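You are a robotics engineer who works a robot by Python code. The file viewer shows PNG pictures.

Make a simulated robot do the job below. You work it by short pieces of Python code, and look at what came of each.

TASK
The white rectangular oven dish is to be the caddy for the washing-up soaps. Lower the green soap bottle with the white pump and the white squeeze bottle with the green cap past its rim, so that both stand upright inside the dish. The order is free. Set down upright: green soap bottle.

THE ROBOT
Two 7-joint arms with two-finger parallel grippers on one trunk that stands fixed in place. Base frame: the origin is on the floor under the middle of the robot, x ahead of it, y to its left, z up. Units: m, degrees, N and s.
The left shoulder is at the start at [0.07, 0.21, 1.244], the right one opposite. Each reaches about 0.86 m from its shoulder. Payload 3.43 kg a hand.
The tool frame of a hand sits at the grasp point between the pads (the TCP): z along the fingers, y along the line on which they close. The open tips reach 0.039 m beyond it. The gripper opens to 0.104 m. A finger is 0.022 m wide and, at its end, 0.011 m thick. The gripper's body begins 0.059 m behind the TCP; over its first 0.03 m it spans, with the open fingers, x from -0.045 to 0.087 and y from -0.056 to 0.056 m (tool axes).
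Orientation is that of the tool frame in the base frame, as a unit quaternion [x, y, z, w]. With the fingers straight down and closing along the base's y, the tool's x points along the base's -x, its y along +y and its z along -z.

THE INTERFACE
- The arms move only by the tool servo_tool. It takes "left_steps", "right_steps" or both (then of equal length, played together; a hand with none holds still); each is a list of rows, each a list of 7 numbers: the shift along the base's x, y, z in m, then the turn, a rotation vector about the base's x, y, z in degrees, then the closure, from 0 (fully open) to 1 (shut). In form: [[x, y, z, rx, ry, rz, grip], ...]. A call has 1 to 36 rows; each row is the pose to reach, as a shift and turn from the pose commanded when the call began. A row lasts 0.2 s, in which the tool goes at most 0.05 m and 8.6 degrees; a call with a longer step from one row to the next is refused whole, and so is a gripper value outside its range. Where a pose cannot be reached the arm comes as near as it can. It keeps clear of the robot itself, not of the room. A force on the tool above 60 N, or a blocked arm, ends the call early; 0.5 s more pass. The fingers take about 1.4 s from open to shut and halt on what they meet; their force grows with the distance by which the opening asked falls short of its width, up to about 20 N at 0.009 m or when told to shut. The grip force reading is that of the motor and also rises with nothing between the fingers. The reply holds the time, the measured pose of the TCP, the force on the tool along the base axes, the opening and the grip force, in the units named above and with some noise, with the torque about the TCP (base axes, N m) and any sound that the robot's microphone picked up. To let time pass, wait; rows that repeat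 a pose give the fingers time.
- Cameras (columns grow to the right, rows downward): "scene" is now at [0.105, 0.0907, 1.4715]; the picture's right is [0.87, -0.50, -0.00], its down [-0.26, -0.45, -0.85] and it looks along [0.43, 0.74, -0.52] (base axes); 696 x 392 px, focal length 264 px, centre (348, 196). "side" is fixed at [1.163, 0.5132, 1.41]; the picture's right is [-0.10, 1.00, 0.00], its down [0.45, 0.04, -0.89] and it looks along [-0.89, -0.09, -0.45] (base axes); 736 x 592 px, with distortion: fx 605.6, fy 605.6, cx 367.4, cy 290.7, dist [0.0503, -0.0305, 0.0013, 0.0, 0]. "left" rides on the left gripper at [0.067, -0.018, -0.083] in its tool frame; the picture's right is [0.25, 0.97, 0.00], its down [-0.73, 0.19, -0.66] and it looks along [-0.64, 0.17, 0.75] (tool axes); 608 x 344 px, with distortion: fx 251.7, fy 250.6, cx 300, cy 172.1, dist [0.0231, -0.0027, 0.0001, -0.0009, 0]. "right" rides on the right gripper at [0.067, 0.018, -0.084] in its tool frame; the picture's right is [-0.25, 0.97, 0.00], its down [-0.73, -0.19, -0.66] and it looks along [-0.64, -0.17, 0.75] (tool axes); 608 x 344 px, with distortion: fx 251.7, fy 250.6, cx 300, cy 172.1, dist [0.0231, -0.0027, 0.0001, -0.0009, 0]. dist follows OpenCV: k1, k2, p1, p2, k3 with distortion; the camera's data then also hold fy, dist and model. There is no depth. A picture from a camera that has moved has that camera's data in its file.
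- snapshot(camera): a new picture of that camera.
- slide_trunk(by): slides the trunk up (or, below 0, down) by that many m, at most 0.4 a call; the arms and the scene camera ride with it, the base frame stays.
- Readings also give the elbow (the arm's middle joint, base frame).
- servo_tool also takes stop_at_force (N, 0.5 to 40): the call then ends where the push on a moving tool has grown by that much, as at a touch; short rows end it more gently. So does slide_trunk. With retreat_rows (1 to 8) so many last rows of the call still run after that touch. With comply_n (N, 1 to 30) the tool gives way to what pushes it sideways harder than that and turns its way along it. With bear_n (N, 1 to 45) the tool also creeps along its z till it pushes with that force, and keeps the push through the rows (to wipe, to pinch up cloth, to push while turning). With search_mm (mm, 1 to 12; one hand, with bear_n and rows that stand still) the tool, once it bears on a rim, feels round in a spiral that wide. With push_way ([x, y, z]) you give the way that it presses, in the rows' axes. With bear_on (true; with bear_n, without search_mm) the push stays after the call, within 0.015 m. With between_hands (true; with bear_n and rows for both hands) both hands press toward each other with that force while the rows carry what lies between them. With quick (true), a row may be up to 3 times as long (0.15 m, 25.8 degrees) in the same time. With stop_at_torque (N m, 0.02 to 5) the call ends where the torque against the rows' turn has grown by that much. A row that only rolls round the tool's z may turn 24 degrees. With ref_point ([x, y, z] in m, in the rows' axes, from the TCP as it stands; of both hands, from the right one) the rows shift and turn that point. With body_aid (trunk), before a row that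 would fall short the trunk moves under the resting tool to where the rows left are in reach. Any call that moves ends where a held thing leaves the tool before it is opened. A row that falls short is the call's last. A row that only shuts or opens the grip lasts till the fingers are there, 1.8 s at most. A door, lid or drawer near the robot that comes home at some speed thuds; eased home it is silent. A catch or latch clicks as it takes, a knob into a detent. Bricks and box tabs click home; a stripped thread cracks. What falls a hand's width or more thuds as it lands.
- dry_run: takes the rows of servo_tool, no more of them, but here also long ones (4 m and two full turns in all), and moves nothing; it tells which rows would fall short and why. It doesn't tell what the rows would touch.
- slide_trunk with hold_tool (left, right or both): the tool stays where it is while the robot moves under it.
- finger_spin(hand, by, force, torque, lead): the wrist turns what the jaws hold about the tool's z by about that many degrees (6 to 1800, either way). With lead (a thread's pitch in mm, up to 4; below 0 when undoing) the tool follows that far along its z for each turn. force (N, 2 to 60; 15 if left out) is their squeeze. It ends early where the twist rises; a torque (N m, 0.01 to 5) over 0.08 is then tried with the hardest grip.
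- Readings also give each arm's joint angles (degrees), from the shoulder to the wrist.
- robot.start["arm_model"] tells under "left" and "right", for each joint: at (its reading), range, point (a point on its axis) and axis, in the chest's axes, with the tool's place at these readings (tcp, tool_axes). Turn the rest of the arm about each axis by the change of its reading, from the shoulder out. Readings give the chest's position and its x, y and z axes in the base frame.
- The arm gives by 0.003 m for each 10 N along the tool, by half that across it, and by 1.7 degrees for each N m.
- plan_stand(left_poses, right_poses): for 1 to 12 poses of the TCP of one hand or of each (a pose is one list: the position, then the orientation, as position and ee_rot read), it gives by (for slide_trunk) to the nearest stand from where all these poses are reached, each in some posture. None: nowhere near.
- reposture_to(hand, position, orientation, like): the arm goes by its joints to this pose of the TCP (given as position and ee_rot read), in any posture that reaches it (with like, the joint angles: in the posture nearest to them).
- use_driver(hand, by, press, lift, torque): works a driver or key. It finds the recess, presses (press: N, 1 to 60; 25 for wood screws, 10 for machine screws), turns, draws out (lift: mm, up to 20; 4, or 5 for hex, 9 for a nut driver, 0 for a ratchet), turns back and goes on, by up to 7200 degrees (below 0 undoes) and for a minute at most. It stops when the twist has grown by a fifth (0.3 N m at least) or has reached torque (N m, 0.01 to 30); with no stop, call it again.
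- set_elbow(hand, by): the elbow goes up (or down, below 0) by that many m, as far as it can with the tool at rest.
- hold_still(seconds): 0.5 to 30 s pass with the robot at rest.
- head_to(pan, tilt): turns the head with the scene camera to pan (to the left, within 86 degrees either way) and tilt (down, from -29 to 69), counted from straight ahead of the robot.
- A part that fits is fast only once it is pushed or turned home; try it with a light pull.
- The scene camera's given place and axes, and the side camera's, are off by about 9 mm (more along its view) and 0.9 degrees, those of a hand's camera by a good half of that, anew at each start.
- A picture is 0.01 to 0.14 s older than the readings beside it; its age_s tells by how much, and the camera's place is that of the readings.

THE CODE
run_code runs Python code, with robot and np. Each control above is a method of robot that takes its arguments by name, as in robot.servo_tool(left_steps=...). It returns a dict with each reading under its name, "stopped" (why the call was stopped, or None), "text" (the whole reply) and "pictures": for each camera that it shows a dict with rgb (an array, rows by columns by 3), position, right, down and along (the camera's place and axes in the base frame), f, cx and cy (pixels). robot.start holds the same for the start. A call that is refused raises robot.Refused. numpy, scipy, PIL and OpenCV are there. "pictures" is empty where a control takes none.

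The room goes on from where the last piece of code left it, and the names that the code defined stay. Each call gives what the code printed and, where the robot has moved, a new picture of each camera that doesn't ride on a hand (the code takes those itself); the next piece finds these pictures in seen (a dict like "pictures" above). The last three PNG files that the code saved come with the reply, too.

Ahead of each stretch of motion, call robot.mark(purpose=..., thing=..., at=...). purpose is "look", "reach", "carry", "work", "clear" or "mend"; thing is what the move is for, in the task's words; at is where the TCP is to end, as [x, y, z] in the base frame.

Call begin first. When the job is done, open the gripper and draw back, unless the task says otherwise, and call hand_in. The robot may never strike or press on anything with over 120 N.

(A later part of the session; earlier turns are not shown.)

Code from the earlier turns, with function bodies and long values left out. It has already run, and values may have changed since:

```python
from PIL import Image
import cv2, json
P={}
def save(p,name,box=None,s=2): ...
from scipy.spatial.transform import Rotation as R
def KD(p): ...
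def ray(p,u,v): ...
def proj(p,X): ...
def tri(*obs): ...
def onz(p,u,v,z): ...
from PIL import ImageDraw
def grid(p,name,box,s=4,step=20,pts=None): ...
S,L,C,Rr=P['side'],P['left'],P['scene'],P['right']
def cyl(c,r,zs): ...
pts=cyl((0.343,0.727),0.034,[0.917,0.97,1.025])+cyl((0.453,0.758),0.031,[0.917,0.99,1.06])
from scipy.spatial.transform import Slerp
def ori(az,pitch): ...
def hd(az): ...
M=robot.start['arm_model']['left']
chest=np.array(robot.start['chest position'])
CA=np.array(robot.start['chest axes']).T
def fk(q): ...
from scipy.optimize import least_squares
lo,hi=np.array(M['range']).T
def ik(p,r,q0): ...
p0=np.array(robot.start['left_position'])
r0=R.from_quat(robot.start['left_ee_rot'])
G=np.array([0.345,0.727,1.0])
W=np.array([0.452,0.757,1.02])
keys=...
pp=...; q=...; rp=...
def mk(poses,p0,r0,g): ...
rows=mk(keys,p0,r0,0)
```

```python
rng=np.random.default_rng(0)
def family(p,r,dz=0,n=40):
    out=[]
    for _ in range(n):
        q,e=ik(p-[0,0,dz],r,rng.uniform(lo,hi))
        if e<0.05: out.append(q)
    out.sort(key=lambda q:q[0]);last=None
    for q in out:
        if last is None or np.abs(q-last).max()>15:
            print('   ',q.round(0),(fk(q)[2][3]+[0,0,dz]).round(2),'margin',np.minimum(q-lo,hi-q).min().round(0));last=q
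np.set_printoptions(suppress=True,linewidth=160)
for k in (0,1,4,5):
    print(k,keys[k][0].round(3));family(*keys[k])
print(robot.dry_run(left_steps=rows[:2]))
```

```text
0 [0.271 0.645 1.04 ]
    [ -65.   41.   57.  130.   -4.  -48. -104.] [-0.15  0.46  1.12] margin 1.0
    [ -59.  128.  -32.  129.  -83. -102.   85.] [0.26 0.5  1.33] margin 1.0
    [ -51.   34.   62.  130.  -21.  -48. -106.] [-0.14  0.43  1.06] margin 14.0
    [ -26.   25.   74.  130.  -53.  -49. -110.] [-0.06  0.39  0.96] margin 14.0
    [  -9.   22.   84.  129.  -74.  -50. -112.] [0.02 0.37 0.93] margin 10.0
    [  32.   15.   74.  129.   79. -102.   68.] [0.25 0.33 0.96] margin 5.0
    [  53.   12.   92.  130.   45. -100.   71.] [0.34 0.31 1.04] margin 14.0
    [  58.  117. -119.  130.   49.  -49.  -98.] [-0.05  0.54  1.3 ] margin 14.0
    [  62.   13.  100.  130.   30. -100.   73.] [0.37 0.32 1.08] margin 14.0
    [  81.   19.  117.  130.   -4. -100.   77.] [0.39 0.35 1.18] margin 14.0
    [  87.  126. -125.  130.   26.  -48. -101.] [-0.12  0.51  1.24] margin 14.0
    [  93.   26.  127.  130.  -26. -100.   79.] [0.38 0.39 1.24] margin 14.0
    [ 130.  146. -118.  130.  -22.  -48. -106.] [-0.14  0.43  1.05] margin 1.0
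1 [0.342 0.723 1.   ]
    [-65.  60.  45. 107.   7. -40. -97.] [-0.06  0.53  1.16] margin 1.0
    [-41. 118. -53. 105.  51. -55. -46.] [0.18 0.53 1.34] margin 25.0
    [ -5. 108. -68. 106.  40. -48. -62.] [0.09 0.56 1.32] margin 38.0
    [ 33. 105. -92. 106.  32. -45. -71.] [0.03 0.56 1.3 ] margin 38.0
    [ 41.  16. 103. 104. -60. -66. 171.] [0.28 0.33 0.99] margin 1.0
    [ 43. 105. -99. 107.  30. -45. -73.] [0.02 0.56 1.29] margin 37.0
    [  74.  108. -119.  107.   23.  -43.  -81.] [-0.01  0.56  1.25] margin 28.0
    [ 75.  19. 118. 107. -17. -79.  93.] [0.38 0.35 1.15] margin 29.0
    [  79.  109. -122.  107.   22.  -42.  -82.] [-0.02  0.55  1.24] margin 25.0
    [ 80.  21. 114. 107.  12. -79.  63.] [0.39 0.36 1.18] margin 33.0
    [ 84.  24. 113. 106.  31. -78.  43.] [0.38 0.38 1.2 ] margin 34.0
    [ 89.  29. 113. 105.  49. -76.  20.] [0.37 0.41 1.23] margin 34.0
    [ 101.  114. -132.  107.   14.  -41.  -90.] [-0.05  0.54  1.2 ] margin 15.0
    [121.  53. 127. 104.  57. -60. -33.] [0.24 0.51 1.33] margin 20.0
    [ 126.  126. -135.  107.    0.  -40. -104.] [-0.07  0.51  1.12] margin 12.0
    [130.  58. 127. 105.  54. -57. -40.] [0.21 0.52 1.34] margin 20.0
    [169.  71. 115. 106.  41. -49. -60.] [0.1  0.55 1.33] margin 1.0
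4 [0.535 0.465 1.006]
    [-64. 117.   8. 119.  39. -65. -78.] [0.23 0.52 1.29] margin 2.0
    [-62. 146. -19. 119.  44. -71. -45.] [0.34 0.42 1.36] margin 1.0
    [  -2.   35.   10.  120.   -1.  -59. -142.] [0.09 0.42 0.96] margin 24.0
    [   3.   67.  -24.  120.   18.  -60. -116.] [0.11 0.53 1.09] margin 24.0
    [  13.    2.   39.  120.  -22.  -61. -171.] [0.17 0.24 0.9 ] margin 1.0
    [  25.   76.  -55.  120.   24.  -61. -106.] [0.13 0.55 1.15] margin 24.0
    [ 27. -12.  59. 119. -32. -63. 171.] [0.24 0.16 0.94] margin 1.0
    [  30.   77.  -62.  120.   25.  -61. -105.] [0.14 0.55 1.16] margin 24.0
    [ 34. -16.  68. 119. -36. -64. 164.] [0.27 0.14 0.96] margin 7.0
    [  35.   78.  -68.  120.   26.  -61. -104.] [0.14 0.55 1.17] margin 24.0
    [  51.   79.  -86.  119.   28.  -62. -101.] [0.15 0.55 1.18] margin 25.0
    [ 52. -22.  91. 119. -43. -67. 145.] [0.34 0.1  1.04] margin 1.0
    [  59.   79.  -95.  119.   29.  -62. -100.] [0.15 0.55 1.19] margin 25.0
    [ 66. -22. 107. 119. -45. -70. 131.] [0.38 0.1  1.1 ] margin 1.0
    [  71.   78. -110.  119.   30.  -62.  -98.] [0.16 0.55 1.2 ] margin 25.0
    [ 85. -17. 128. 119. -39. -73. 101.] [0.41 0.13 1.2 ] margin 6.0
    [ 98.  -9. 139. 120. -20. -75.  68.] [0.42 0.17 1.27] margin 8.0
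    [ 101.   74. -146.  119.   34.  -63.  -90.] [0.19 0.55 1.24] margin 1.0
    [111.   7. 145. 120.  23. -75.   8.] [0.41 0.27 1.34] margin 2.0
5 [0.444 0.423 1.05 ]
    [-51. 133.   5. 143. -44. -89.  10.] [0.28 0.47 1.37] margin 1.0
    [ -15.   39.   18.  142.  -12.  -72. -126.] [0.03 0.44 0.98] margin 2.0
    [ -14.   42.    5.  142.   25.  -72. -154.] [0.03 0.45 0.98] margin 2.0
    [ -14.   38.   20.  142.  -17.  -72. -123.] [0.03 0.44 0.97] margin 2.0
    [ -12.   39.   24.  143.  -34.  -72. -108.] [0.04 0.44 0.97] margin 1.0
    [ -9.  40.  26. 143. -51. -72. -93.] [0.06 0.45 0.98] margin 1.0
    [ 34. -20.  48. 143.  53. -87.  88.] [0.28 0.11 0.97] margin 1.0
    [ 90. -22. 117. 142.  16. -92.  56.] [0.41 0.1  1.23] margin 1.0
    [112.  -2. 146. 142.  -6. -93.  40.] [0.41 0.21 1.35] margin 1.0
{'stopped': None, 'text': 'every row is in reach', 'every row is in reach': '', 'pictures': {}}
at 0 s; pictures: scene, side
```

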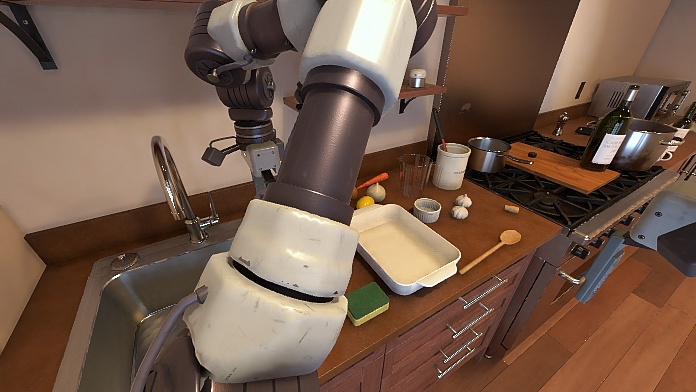

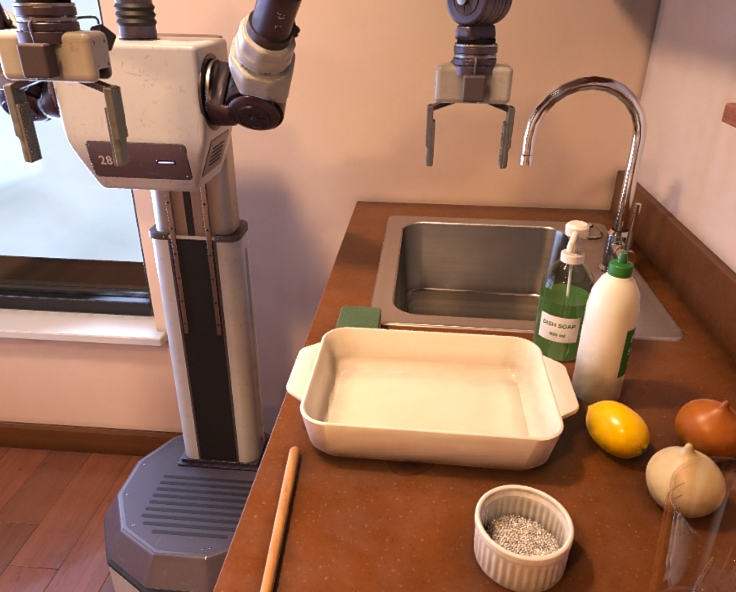

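```python
def ony(p,u,v,y):
    o,d=ray(p,u,v);return o+d*(y-o[1])/d[1]
for u,v in [(215,480),(243,438),(285,460),(268,498),(350,440),(445,430),(370,515),(450,500)]:
    print(r0.inv().apply(ony(C,130+u/3,v/3,0.555 if u<300 else 0.525)-p0).round(3))
def seq(a1,a2,a3,a4,th,GP,WP):
    up=np.array([0,0,1.])
    return [(G-0.10*hd(a1)+0.045*up,ori(a1,th)),(G-0.007*hd(a1),ori(a1,th)),(G+[0,-0.015,0.09],ori(a1,th)),
     (np.r_[GP,1.095],ori(a2,th)),(np.r_[GP,1.006],ori(a2,th)),(np.r_[GP,1.06]-0.09*hd(a2),ori(a2,th)),
     (W-0.11*hd(a3)+0.045*up,ori(a3,th)),(W,ori(a3,th)),(W+0.09*up,ori(a3,th)),(np.r_[WP,1.11],ori(a4,th)),(np.r_[WP,1.026],ori(a4,th)),(np.r_[WP,1.10]-0.11*hd(a4),ori(a4,th))]
for cfg in [(55,35,48,35,25,(0.55,0.48),(0.50,0.605)),(55,45,50,40,25,(0.555,0.485),(0.495,0.605)),(50,30,48,30,25,(0.55,0.48),(0.505,0.605))]:
    ks=seq(*cfg);print(cfg);print(robot.dry_run(left_steps=mk(ks,p0,r0,0))['text'])
    q=np.array(M['at']);pp,rp=p0,r0
    for p,r in ks:
        sl=Slerp([0,1],R.concatenate([rp,r]))
        for s in np.linspace(0,1,12)[1:]:
            q,e=ik(pp+(p-pp)*s,sl(s),q)
        print('  ',q.round(0),round(e,3),fk(q)[2][3].round(3))
        pp,rp=p,r
```

```text
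[ 0.094 -0.02  -0.101]
[ 0.075 -0.02  -0.122]
[ 0.058 -0.02  -0.105]
[ 0.071 -0.02  -0.085]
[ 0.026 -0.05  -0.121]
[-0.026 -0.05  -0.117]
[ 0.023 -0.05  -0.075]
[-0.023 -0.05  -0.074]
(55, 35, 48, 35, 25, (0.55, 0.48), (0.5, 0.605))
left hand would fall short: row 6 (row 6: the arm would meet the other arm; short by 0.099 m and 0.0 degrees; another posture of the arm reaches the last pose; with body_aid the robot looks for a place from which the rows are in reach)
   [130.  50. 114. 130.  83. -63. -60.] 0.012 [0.237 0.498 1.37 ]
   [124.  45. 129. 108.  29. -58.  -7.] 0.0 [0.272 0.479 1.36 ]
   [136.  35. 116. 116.  33. -51.  -6.] 0.0 [0.273 0.433 1.433]
   [127.  -1. 146. 121.   1. -51.  30.] 0.0 [0.37  0.222 1.435]
   [108.  -5. 146. 116. -12. -57.  52.] 0.0 [0.415 0.198 1.33 ]
   [112. -17. 145. 137. -21. -67.  69.] 0.001 [0.399 0.124 1.351]
   [144.  43. 126. 117.  32. -53. -24.] 0.0 [0.229 0.468 1.431]
   [130.  50. 144.  89.  15. -39. -11.] 0.0 [0.249 0.495 1.361]
   [143.  43. 133.  94.  14. -32.  -9.] 0.0 [0.234 0.466 1.429]
   [144.  33. 141. 114.  19. -44. -18.] 0.0 [0.258 0.418 1.464]
   [128.  37. 146. 110.  25. -53. -19.] 0.0 [0.3   0.437 1.394]
   [151.  40. 129. 137.  49. -58. -54.] 0.001 [0.212 0.455 1.46 ]
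(55, 45, 50, 40, 25, (0.555, 0.485), (0.495, 0.605))
left hand would fall short: row 5, 6, 7 (row 5: the arm would meet the other arm; short by 0.062 m and 0.0 degrees; another posture of the arm reaches the last pose; with body_aid the robot looks for a place from which the rows are in reach)
   [130.  50. 114. 130.  83. -63. -60.] 0.012 [0.237 0.498 1.37 ]
   [124.  45. 129. 108.  29. -58.  -7.] 0.0 [0.272 0.479 1.36 ]
   [136.  35. 116. 116.  33. -51.  -6.] 0.0 [0.273 0.433 1.433]
   [122.  -9. 146. 118. -13. -40.  52.] 0.0 [0.383 0.173 1.411]
   [106. -10. 146. 112. -22. -44.  68.] 0.0 [0.416 0.163 1.314]
   [113. -22. 146. 133. -22. -50.  76.] 0.887 [0.388 0.092 1.354]
   [126.  30. 121. 118.  38. -57.  -5.] 0.001 [0.318 0.41  1.404]
   [116.  37. 134.  89.  17. -43.  13.] 0.0 [0.32  0.443 1.344]
   [128.  31. 123.  94.  22. -36.  11.] 0.0 [0.309 0.417 1.409]
   [130.  17. 130. 115.  24. -48.   5.] 0.0 [0.338 0.333 1.445]
   [118.  21. 139. 111.  18. -57.  10.] 0.0 [0.365 0.358 1.378]
   [141.  28. 130. 138.  46. -64. -35.] 0.001 [0.277 0.397 1.466]
(50, 30, 48, 30, 25, (0.55, 0.48), (0.505, 0.605))
every row is in reach
   [140.  56. 109. 129.  83. -55. -69.] 0.005 [0.191 0.519 1.374]
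   [131.  53. 126. 107.  42. -54. -27.] 0.0 [0.229 0.507 1.36 ]
   [141.  40. 114. 114.  42. -48. -21.] 0.0 [0.239 0.458 1.436]
   [130.   7. 146. 121.  12. -53.  11.] 0.001 [0.355 0.268 1.45 ]
   [111.   2. 146. 116.   2. -62.  32.] 0.001 [0.409 0.238 1.349]
   [126.  10. 146. 138.  27. -73.  -6.] 0.012 [0.366 0.285 1.428]
   [140.  41. 125. 117.  34. -53. -22.] 0.0 [0.244 0.46  1.428]
   [127.  48. 142.  89.  16. -40.  -8.] 0.0 [0.262 0.486 1.361]
   [141.  41. 132.  94.  16. -33.  -6.] 0.0 [0.247 0.458 1.428]
   [142.  33. 136. 112.  31. -41. -25.] 0.0 [0.264 0.419 1.457]
   [129.  40. 144. 107.  35. -49. -30.] 0.0 [0.289 0.452 1.387]
   [151.  42. 124. 134.  58. -50. -63.] 0.0 [0.207 0.464 1.453]
at 0 s; pictures: scene, side
```

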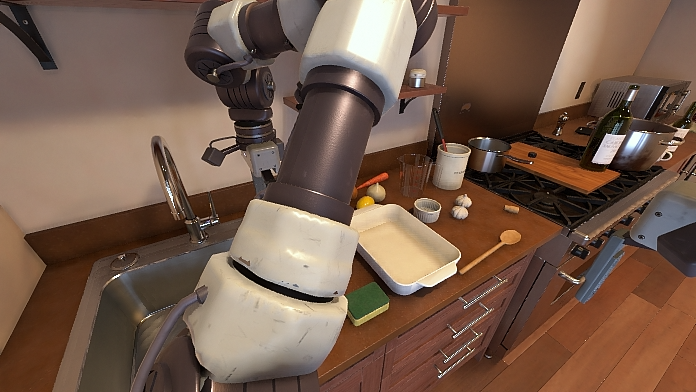

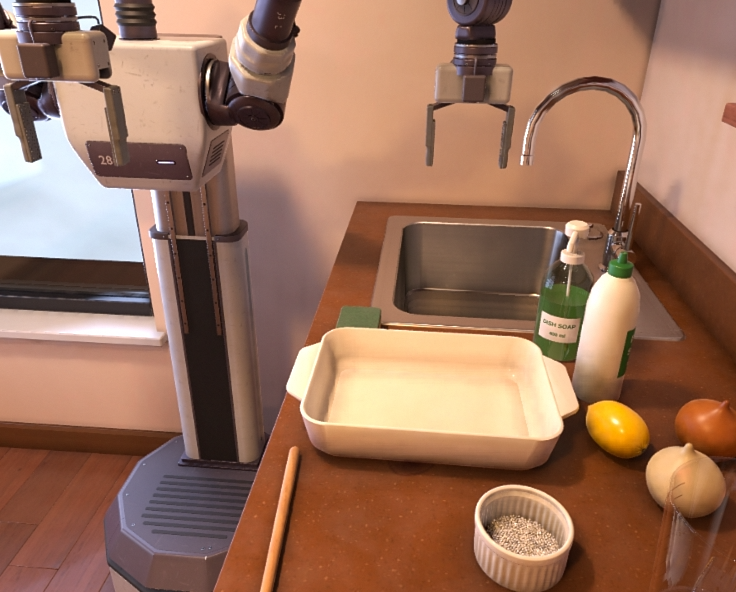

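```python
UP=np.array([0,0,1.]);TH=25
print(robot.dry_run(left_steps=mk(seq(50,22,48,25,25,(0.54,0.475),(0.51,0.6)),p0,r0,0))['text'])
cp,cr=p0.copy(),r0
def ease(n,a=0.25):
    t=(np.arange(n)+.5)/n;v=np.minimum(1,np.minimum(t,1-t)/a);return np.cumsum(v)/v.sum()
def line(p,r,n,a=0.25):
    sl=Slerp([0,1],R.concatenate([cr,r]))
    return [(cp+(p-cp)*s,sl(min(s,1))) for s in ease(n,a)]
def show(o):
    print({k:o[k] for k in o if k.startswith('left') or k in('stopped','t','chest position')})
    print([l for l in o['text'].split('\n') if not l.startswith(('left_','right_','t:','chest','head','trunk'))])
def go(poses,g,**kw):
    global cp,cr
    o=robot.servo_tool(left_steps=mk(poses,cp,cr,g),**kw);show(o)
    if o['stopped'] is None: cp,cr=poses[-1][0].copy(),poses[-1][1]
    else: cp,cr=np.array(o['left_position']),R.from_quat(o['left_ee_rot'])
    return o
pre=G-0.10*hd(50)+0.045*UP
ps=line(pre,ori(50,TH),21,0.18)
tp=np.array([[0,.063,.039],[0,-.063,.039],[0,.052,.039],[0,-.052,.039],[.095,-.02,-.095]])
print('min clear',min(np.linalg.norm((p+r.apply(tp)-G)[:,:2],axis=1).min() for p,r in ps)-0.035)
d=robot.dry_run(left_steps=mk(ps,cp,cr,0))['text'];print(d)
if d.startswith('every'):
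    robot.mark(purpose='reach',thing='green soap bottle',at=[float(x) for x in G-0.007*hd(50)])
    o=go(ps,0)
    L2=robot.snapshot(camera='left')['pictures']['left']
    pts=cyl(G,0.035,[0.914,0.97,1.025])+cyl(W,0.030,[0.914,0.99,1.06])
    grid(L2,'l.png',(0,0,608,344),2,40,pts)
```

```text
every row is in reach
min clear 0.04152799986313466
every row is in reach
{'stopped': None, 't': 5.5, 'left_position': [0.2802, 0.6502, 1.0469], 'left_ee_rot': [0.765, 0.357, 0.485, -0.228], 'left_force': [-0.7, -0.3, -0.1], 'left_ft_torque': [-0.01, 0.0, 0.02], 'left_grip_width': 0.1041, 'left_grip_force': 0.0, 'left_joint angles': [151.6, 57.6, 105.4, 130.2, 77.1, -54.5, -72.6], 'left_elbow': [0.1543, 0.5218, 1.3863], "left joints allow a turn about the tool's z of": [100.0, -240.0], 'chest position': [0.0027, 0.0027, 1.2431]}
["left joints allow a turn about the tool's z of: [100.0, -240.0]"]
at 6 s; pictures: scene, side, l.png
```

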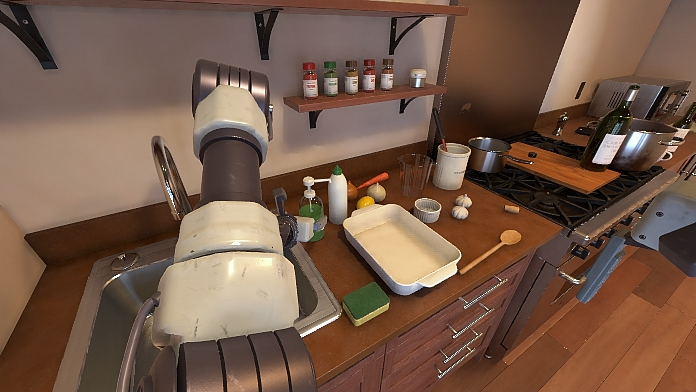

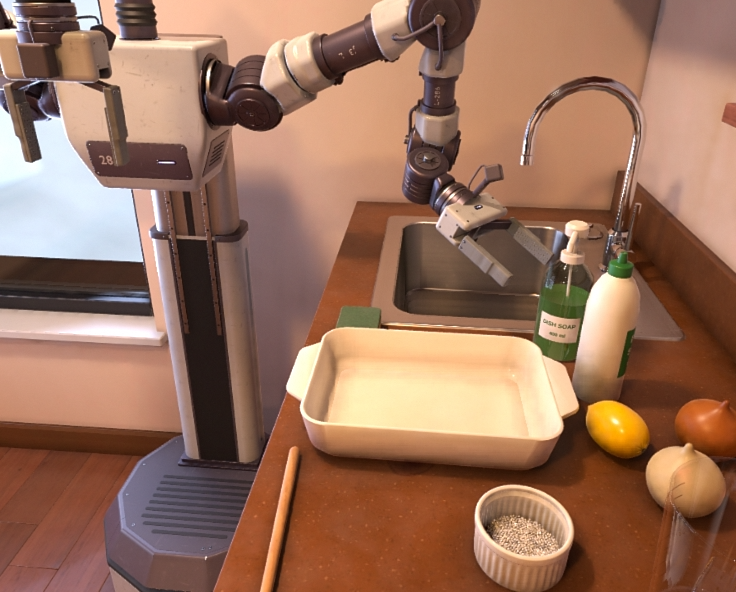

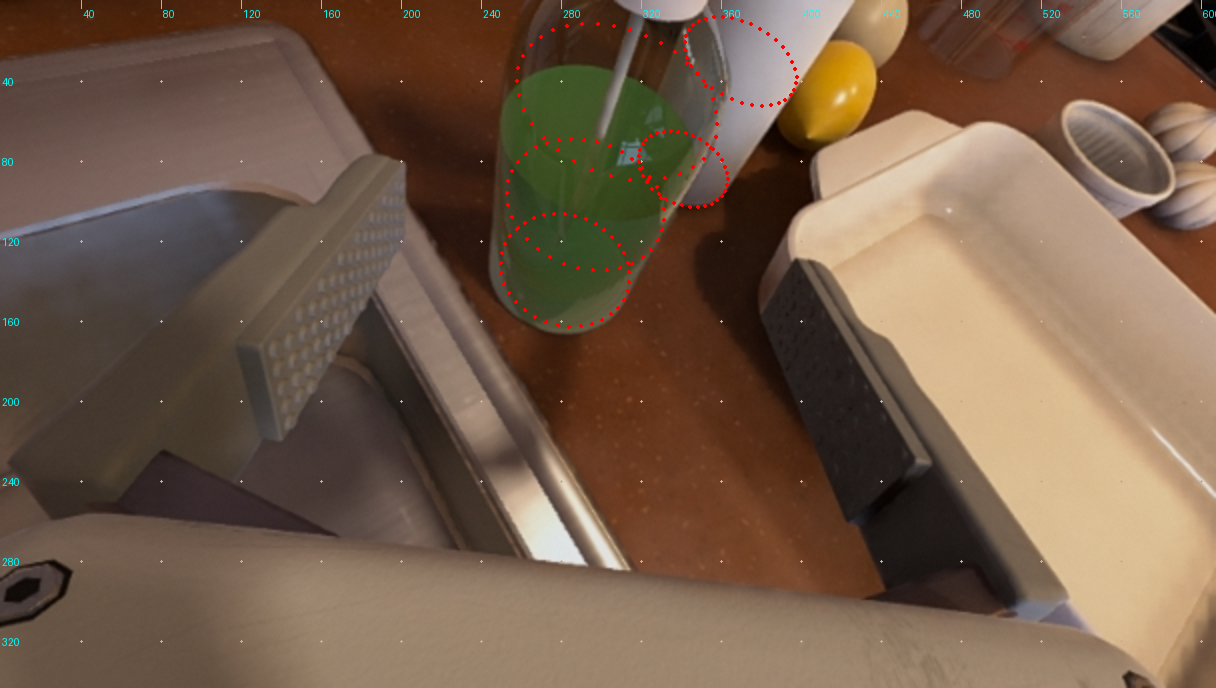

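```python
pm,rm=np.array(o['left_position']),R.from_quat(o['left_ee_rot'])
print(proj(L2,pm+rm.apply([[.009,-.052,.039],[-.009,-.052,.039],[.009,.052,.039],[-.009,.052,.039]])))
C2=seen['scene']
def fitcyl(obs,c0):
    def f(x):
        e=[]
        for p,u,v in obs:
            o_,d=ray(p,u,v);n=np.array([-d[1],d[0]]);n/=np.linalg.norm(n)
            e.append(abs((x[:2]-o_[:2])@n)-x[2])
        return e
    s=least_squares(f,c0);return s.x.round(4),s.fun.round(4)
print(fitcyl([(L2,244.5,125),(L2,250,60),(L2,318,139),(L2,352,85),(L,340.5,152),(L,347,182),(S,534,335),(S,540,290)],[0.345,0.727,0.037]))
for z in (0.914,):
    print([onz(L2,u,v,z) for u,v in [(246,143),(260,160),(282,166),(303,159),(313,146)]])
pts=cyl((0.343,0.728),0.038,[0.914,0.97,1.025])+cyl(W,0.030,[0.914,0.99,1.06])
grid(C2,'c.png',(270,150,400,260),8,20,pts)
```

```text
[[204.05957291  83.14778684]
 [203.75874843 114.98031985]
 [394.31004732 129.27665638]
 [379.75179306 153.98510515]]
(array([0.3433, 0.7279, 0.038 ]), array([ 0.0007, -0.0007, -0.0008,  0.0008,  0.0003, -0.0003, -0.0003,  0.0003]))
[array([0.3044, 0.7338, 0.914 ]), array([0.3073, 0.7108, 0.914 ]), array([0.3236, 0.6948, 0.914 ]), array([0.3477, 0.6913, 0.914 ]), array([0.3665, 0.6993, 0.914 ])]
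at 6 s; pictures: c.png
```

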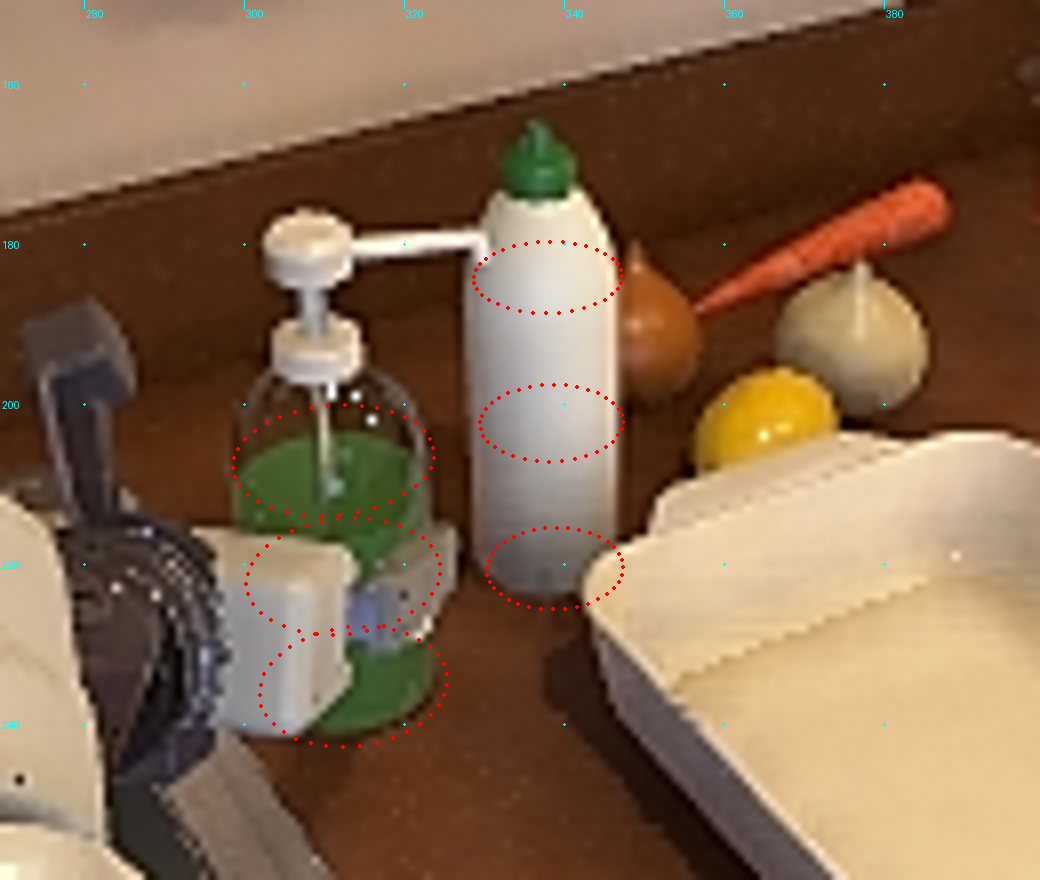

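```python
G=np.array([0.3433,0.728,1.002]);gp=G-0.010*hd(50)
robot.mark(purpose='reach',thing='green soap bottle',at=[float(x) for x in gp])
ps=line(gp,ori(50,TH),7,0.3)
o=go(ps+[ps[-1]],[0]*7+[1])
L3=robot.snapshot(camera='left')['pictures']['left'];save(L3,'l.png')
```

```text
{'stopped': None, 't': 8.6, 'left_position': [0.3359, 0.7187, 1.0039], 'left_ee_rot': [0.765, 0.359, 0.484, -0.226], 'left_force': [0.2, 0.7, 0.8], 'left_ft_torque': [-0.04, -0.09, 0.03], 'left_grip_width': 0.0739, 'left_grip_force': 20.3, 'left_joint angles': [140.1, 55.7, 123.8, 109.3, 41.3, -52.7, -34.1], 'left_elbow': [0.198, 0.5175, 1.3702], "left joints allow a turn about the tool's z of": [360.0, -220.0], 'chest position': [0.0036, 0.0045, 1.2438]}
["left joints allow a turn about the tool's z of: [360.0, -220.0]"]
at 9 s; pictures: scene, side, l.png
```

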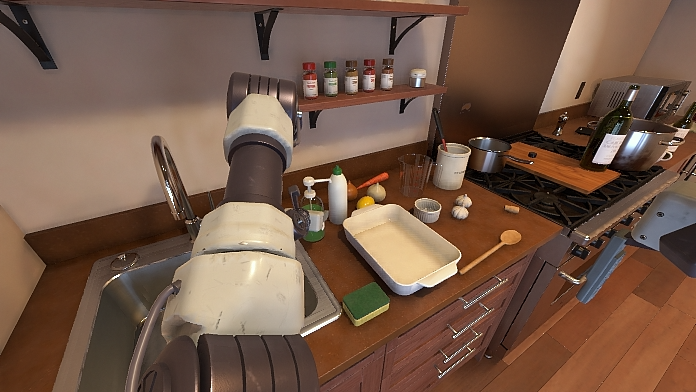

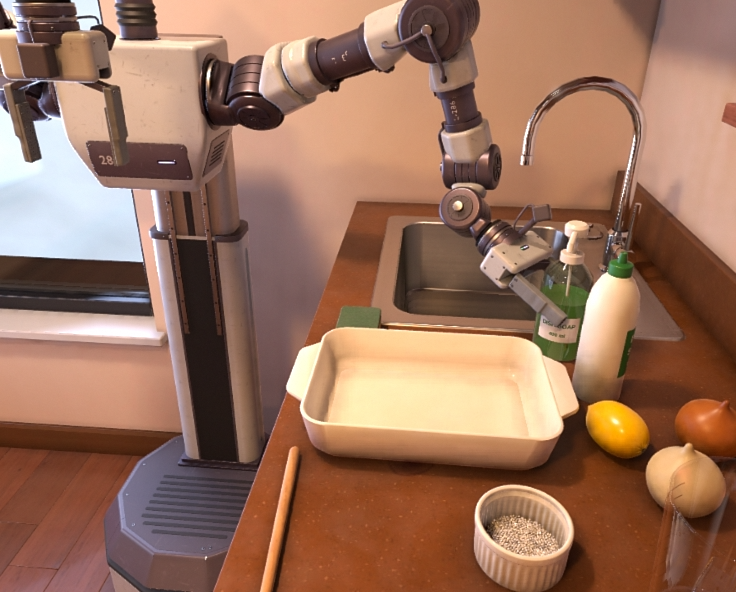

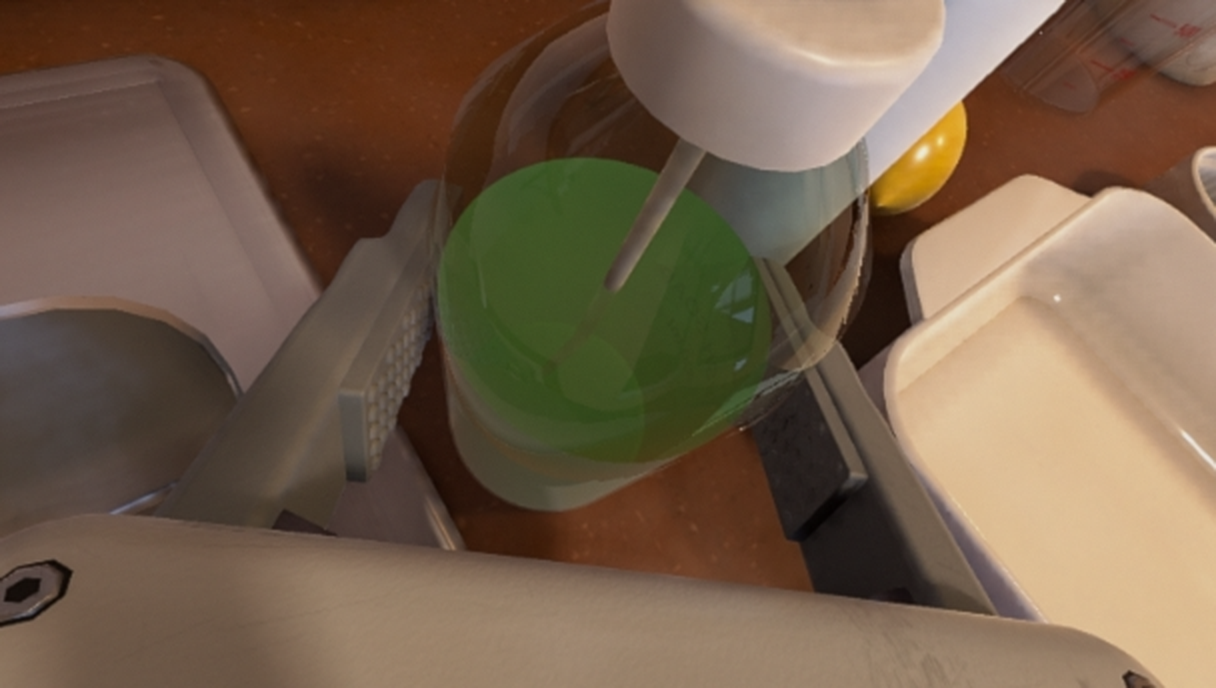

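```python
from scipy.interpolate import BSpline
def curve(ctrl,r,n,a=0.25,rs=(0,1)):
    c=np.array([cp]+list(ctrl));k=2
    t=np.r_[[0]*k,np.linspace(0,1,len(c)-k+1),[1]*k]
    X=BSpline(t,c,k)(np.linspace(0,1,600));s=np.r_[0,np.cumsum(np.linalg.norm(np.diff(X,axis=0),axis=1))];s/=s[-1]
    sl=Slerp([0,1],R.concatenate([cr,r]));out=[]
    for e in ease(n,a):
        w=np.clip((e-rs[0])/(rs[1]-rs[0]),0,1);w=w*w*(3-2*w)
        out.append((np.array([np.interp(e,s,X[:,i]) for i in range(3)]),sl(w)))
    return out
GP=np.array([0.538,0.472,1.002]);tpG=GP-0.010*hd(22)
ps=curve([cp+[0,-0.008,0.105],(cp+tpG)/2+0.105*UP,tpG+0.105*UP,tpG+0.022*UP],ori(22,TH),22,0.3,(0.12,0.88))
for p,r in ps: print(p.round(3),end=' ')
d=robot.dry_run(left_steps=mk(ps+[(tpG,ori(22,TH)),(tpG-0.085*hd(22)+0.05*UP,ori(22,TH))],cp,cr,1))['text'];print(d)
if d.startswith('every'):
    robot.mark(purpose='carry',thing='green soap bottle',at=[float(x) for x in tpG+0.006*UP])
    o=go(ps,1)
    L4=robot.snapshot(camera='left')['pictures']['left'];save(L4,'l.png')
```

```text
[0.337 0.72  1.004] [0.337 0.72  1.011] [0.337 0.718 1.021] [0.338 0.716 1.036] [0.341 0.711 1.055] [0.347 0.703 1.076] [0.358 0.687 1.095] [0.374 0.666 1.106] [0.392 0.644 1.107] [0.41  0.622 1.107] [0.428 0.6   1.107] [0.445 0.578 1.107] [0.462 0.555 1.107] [0.48  0.533 1.107] [0.497 0.51  1.104] [0.512 0.49  1.093] [0.522 0.478 1.076] [0.526 0.472 1.058] [0.528 0.469 1.043] [0.529 0.468 1.033] [0.529 0.468 1.026] [0.529 0.468 1.024] every row is in reach
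{'stopped': None, 't': 14.1, 'left_position': [0.5281, 0.4657, 1.0257], 'left_ee_rot': [0.829, 0.162, 0.525, -0.104], 'left_force': [0.6, -0.2, -3.9], 'left_ft_torque': [0.0, 0.03, 0.01], 'left_grip_width': 0.0739, 'left_grip_force': 19.8, 'left_joint angles': [109.8, 5.7, 129.2, 122.3, 62.3, -66.5, -19.1], 'left_elbow': [0.4049, 0.2686, 1.3458], "left joints allow a turn about the tool's z of": [80.0, -200.0], 'chest position': [0.0049, 0.0025, 1.2436]}
["left joints allow a turn about the tool's z of: [80.0, -200.0]"]
at 14 s; pictures: scene, side, l.png
```

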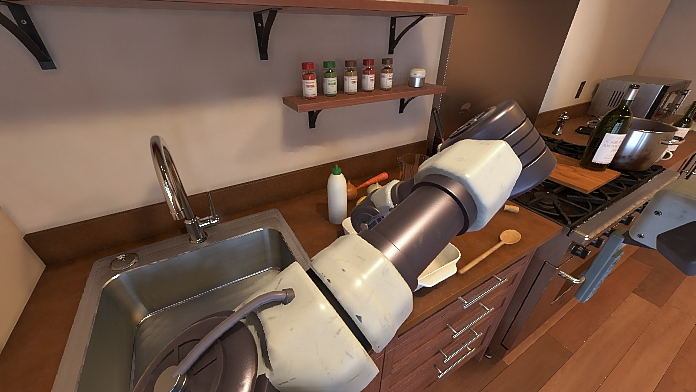

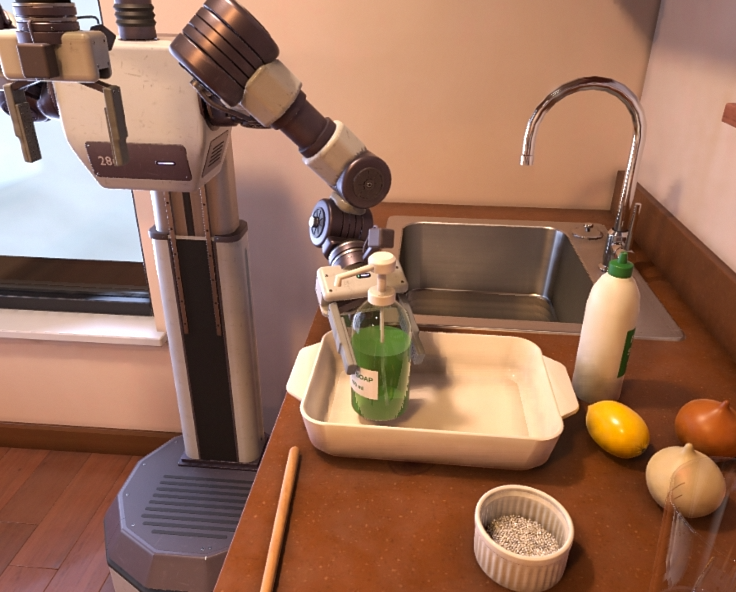

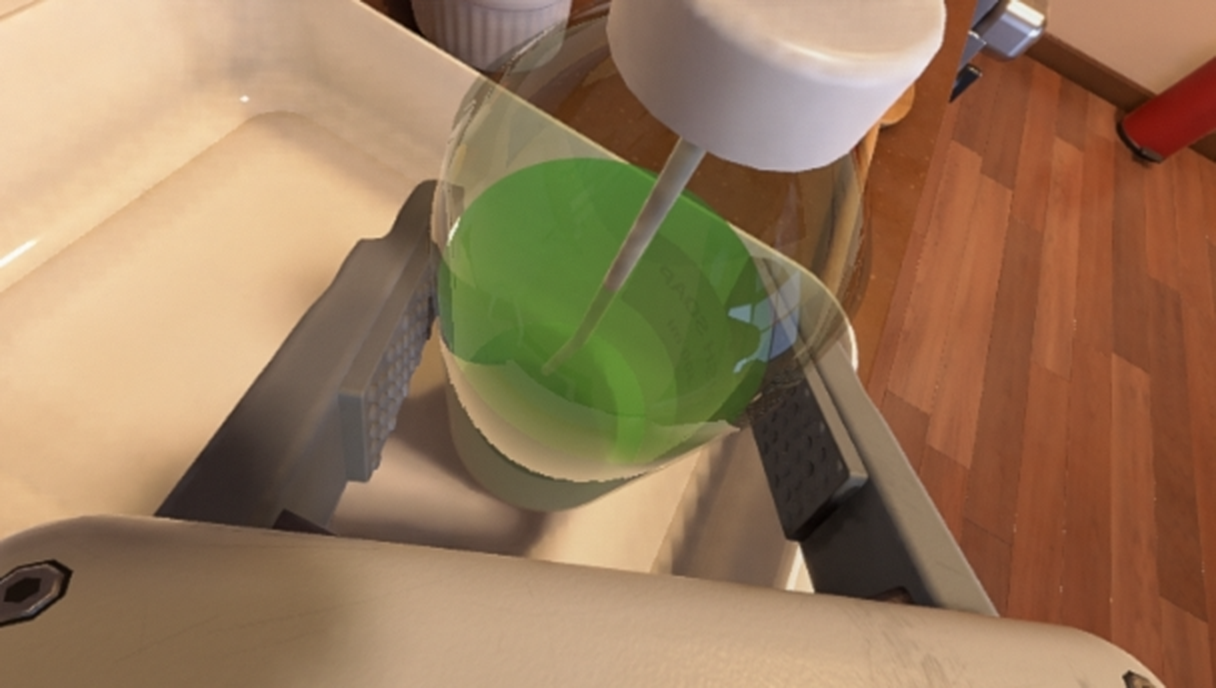

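```python
ps=[(cp-UP*d,cr) for d in (0.004,0.008,0.011,0.013,0.015,0.0165,0.018,0.0195,0.021,0.0225,0.024)]
o=go(ps,1,stop_at_force=3.0)
```

```text
{'stopped': "stopped in row 8 (left hand): the force on the tool changed by as much as was asked; the commanded pose now lies on the row's line, as far along as the tool got", 't': 16.3, 'left_position': [0.5269, 0.4662, 1.0102], 'left_ee_rot': [0.829, 0.163, 0.525, -0.103], 'left_force': [-0.3, 0.4, -2.3], 'left_ft_torque': [-0.08, 0.0, 0.0], 'left_grip_width': 0.0739, 'left_grip_force': 20.0, 'left_joint angles': [107.5, 6.0, 130.5, 120.7, 60.6, -68.2, -17.3], 'left_elbow': [0.4093, 0.2709, 1.331], "left joints allow a turn about the tool's z of": [50.0, -200.0], 'chest position': [0.0046, 0.0025, 1.2436]}
["left joints allow a turn about the tool's z of: [50.0, -200.0]", "stopped in row 8 (left hand): the force on the tool changed by as much as was asked; the commanded pose now lies on the row's line, as far along as the tool got"]
at 16 s; pictures: scene, side
```

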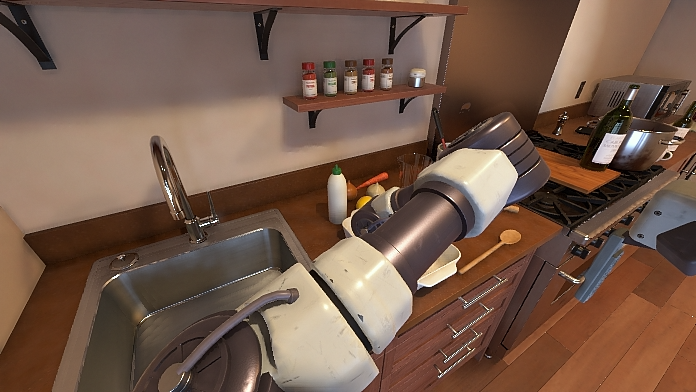

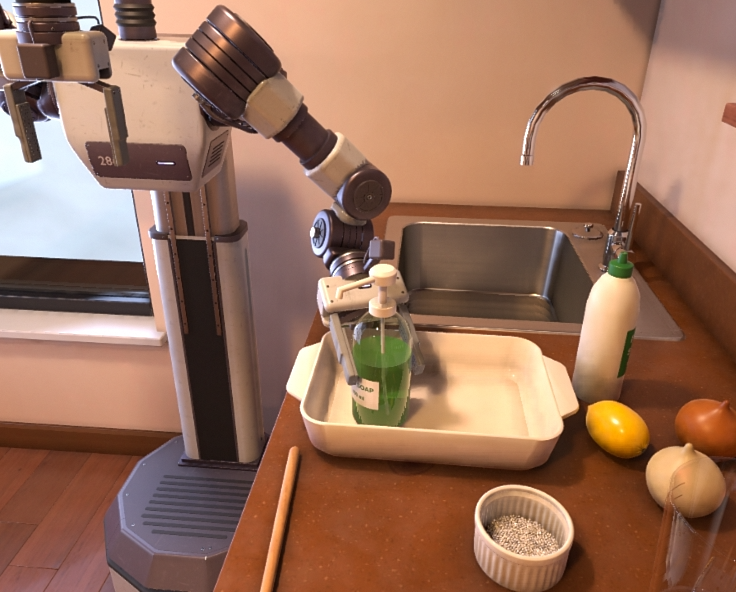

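```python
Gn=cp+0.010*hd(22)
W=np.array([0.452,0.757,1.022]);preW=W-0.10*hd(48)+0.045*UP
ps=curve([cp-0.06*hd(22)+0.03*UP,cp-0.125*hd(22)+0.06*UP,cp-0.125*hd(22)+0.06*UP+0.07*hd(97),preW],ori(48,TH),16,0.3,(0.3,1))
fing=np.array([[x,y,z] for x in(-.011,.011) for y in (-.052,.052,-.063,.063) for z in (0.039,0.02,0,-0.02)])
print([round(np.linalg.norm((p+r.apply(fing)-Gn)[:,:2],axis=1).min()-0.038,3) for p,r in ps])
d=robot.dry_run(left_steps=mk(ps,cp,cr,0))['text'];print(d)
if d.startswith('every'):
    robot.mark(purpose='clear',thing='green soap bottle',at=[float(x) for x in cp])
    o=go([(cp,cr)],0)
    if o['left_grip_width']>0.1:
        robot.mark(purpose='reach',thing='white squeeze bottle',at=[float(x) for x in W-0.01*hd(48)])
        o=go(ps,0)
    L5=robot.snapshot(camera='left')['pictures']['left']
    grid(L5,'l.png',(0,0,608,344),2,40,cyl(W,0.030,[0.914,0.99,1.05]))
```

```text
[np.float64(0.014), np.float64(0.014), np.float64(0.014), np.float64(0.018), np.float64(0.034), np.float64(0.055), np.float64(0.047), np.float64(0.033), np.float64(0.035), np.float64(0.056), np.float64(0.086), np.float64(0.112), np.float64(0.131), np.float64(0.145), np.float64(0.154), np.float64(0.157)]
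left hand would fall short: row 5, 6, 7 (row 5: joint 3, 5 at its end (1 is at the shoulder); short by 0.03 m and 0.0 degrees; another posture of the arm reaches the last pose; with body_aid the robot looks for a place from which the rows are in reach)
at 16 s; pictures: scene, side
```

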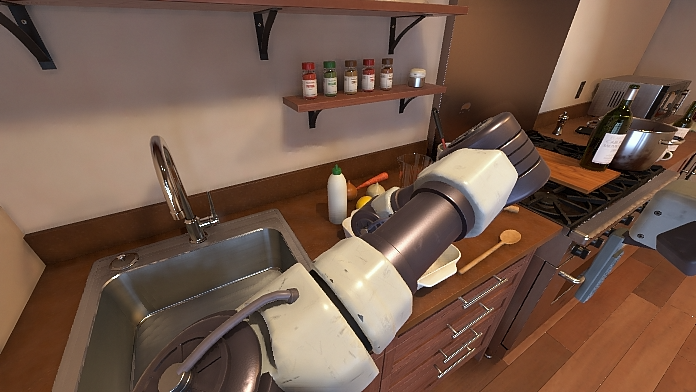

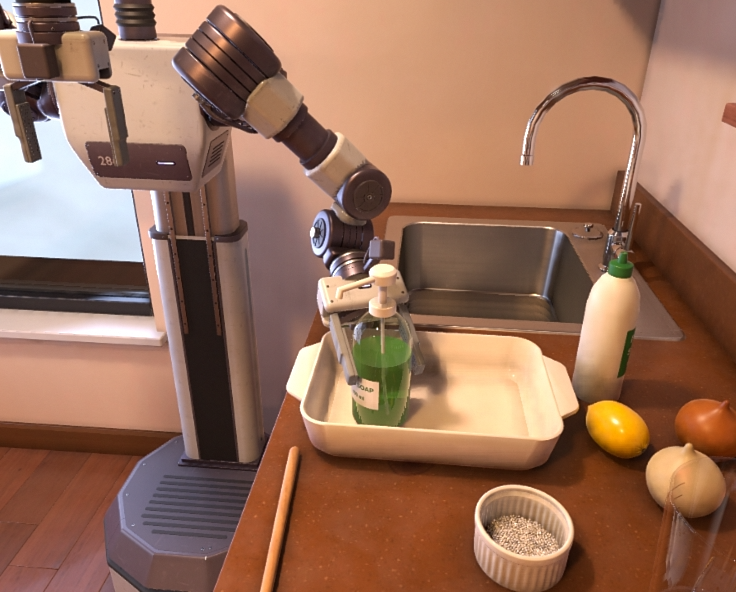

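```python
cand={}
for back,dth in [(0.10,0),(0.10,8),(0.10,15),(0.11,12),(0.095,8)]:
    b=cp-back*hd(22)+0.055*UP
    base=curve([cp-0.05*hd(22)+0.028*UP,b,b+0.08*hd(104),preW],ori(48,TH),16,0.35,(0.3,1))
    ps=[]
    for (p,r),e in zip(base,ease(16,0.35)):
        w=np.interp(e,[0,0.28,0.45,1],[0,1,1,0])
        ps.append((p,r*R.from_rotvec([0,-dth*w,0],degrees=True)))
    cand[back,dth]=ps
    print(back,dth,ps[6][1].apply([0,0,1]).round(2),[float(round(np.linalg.norm((p+r.apply(fing)-Gn)[:,:2],axis=1).min()-0.038,3)) for p,r in ps])
    print(robot.dry_run(left_steps=mk(ps,cp,cr,0))['text'])
```

```text
0.1 0 [ 0.83  0.36 -0.43] [0.014, 0.014, 0.014, 0.015, 0.026, 0.037, 0.024, 0.017, 0.032, 0.062, 0.093, 0.116, 0.133, 0.146, 0.154, 0.157]
left hand would fall short: row 5, 6 (row 5: joint 3, 5 at its end (1 is at the shoulder); short by 0.01 m and 0.0 degrees; another posture of the arm reaches the last pose; with body_aid the robot looks for a place from which the rows are in reach)
0.1 8 [ 0.76  0.34 -0.55] [0.014, 0.014, 0.014, 0.016, 0.026, 0.038, 0.026, 0.018, 0.032, 0.062, 0.093, 0.116, 0.133, 0.146, 0.154, 0.157]
every row is in reach
0.1 15 [ 0.7   0.31 -0.65] [0.014, 0.014, 0.014, 0.016, 0.027, 0.039, 0.028, 0.02, 0.033, 0.062, 0.093, 0.116, 0.133, 0.146, 0.154, 0.157]
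every row is in reach
0.11 12 [ 0.73  0.32 -0.61] [0.014, 0.014, 0.014, 0.016, 0.028, 0.046, 0.038, 0.028, 0.036, 0.062, 0.094, 0.117, 0.133, 0.146, 0.154, 0.157]
every row is in reach
0.095 8 [ 0.76  0.34 -0.55] [0.014, 0.014, 0.014, 0.015, 0.025, 0.034, 0.02, 0.015, 0.031, 0.062, 0.093, 0.116, 0.133, 0.146, 0.154, 0.157]
every row is in reach
at 16 s; pictures: scene, side
```

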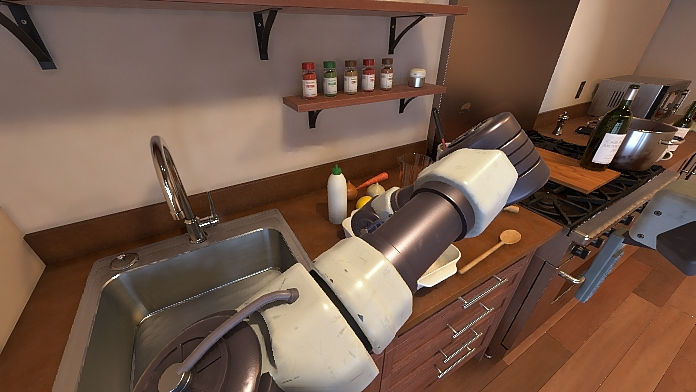

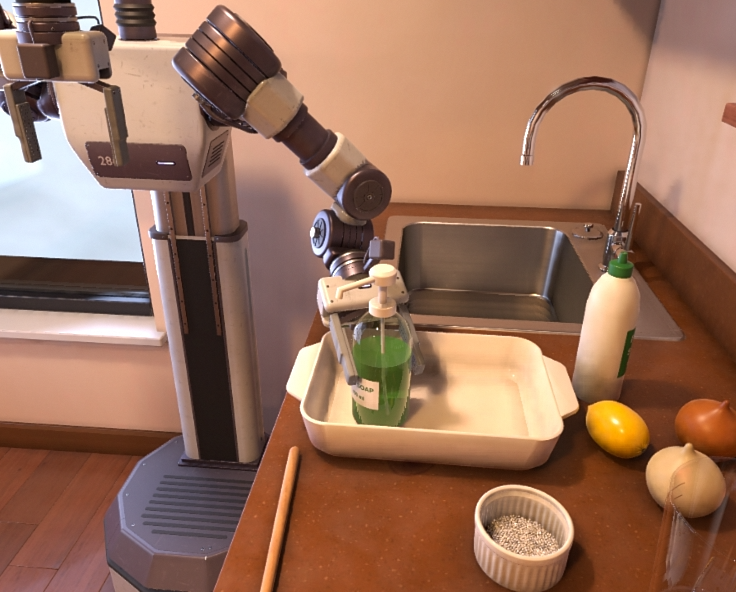

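```python
ps=cand[0.11,12]
robot.mark(purpose='clear',thing='green soap bottle',at=[float(x) for x in cp])
o=go([(cp,cr)],0)
if o['left_grip_width']>0.1:
    robot.mark(purpose='reach',thing='white squeeze bottle',at=[float(x) for x in W-0.01*hd(48)])
    o=go(ps,0)
L5=robot.snapshot(camera='left')['pictures']['left']
grid(L5,'l.png',(0,0,608,344),2,40,cyl(W,0.030,[0.914,0.99,1.05]))
print(cp)
```

```text
{'stopped': None, 't': 17.0, 'left_position': [0.5281, 0.4654, 1.0101], 'left_ee_rot': [0.83, 0.163, 0.524, -0.103], 'left_force': [-0.2, -0.5, 0.2], 'left_mean force': [0.03, 0.0, -0.56], 'left_ft_torque': [0.01, -0.02, 0.02], 'left_grip_width': 0.1039, 'left_grip_force': 0.1, 'left_joint angles': [107.6, 5.9, 130.5, 120.8, 60.3, -68.1, -17.0], 'left_elbow': [0.4078, 0.2713, 1.3313], "left joints allow a turn about the tool's z of": [50.0, -200.0], 'chest position': [0.0047, 0.0017, 1.2426]}
["left joints allow a turn about the tool's z of: [50.0, -200.0]"]
{'stopped': None, 't': 21.2, 'left_position': [0.3861, 0.6834, 1.0658], 'left_ee_rot': [0.772, 0.341, 0.491, -0.219], 'left_force': [-0.1, -0.9, -0.1], 'left_ft_torque': [-0.01, -0.01, 0.01], 'left_grip_width': 0.1039, 'left_grip_force': 0.1, 'left_joint angles': [118.7, 28.1, 113.9, 115.0, 51.2, -56.7, -5.8], 'left_elbow': [0.3391, 0.4006, 1.3757], "left joints allow a turn about the tool's z of": [360.0, -210.0], 'chest position': [0.0047, 0.003, 1.2435]}
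["left joints allow a turn about the tool's z of: [360.0, -210.0]"]
[0.38508694 0.68268552 1.067     ]
at 21 s; pictures: scene, side, l.png
```

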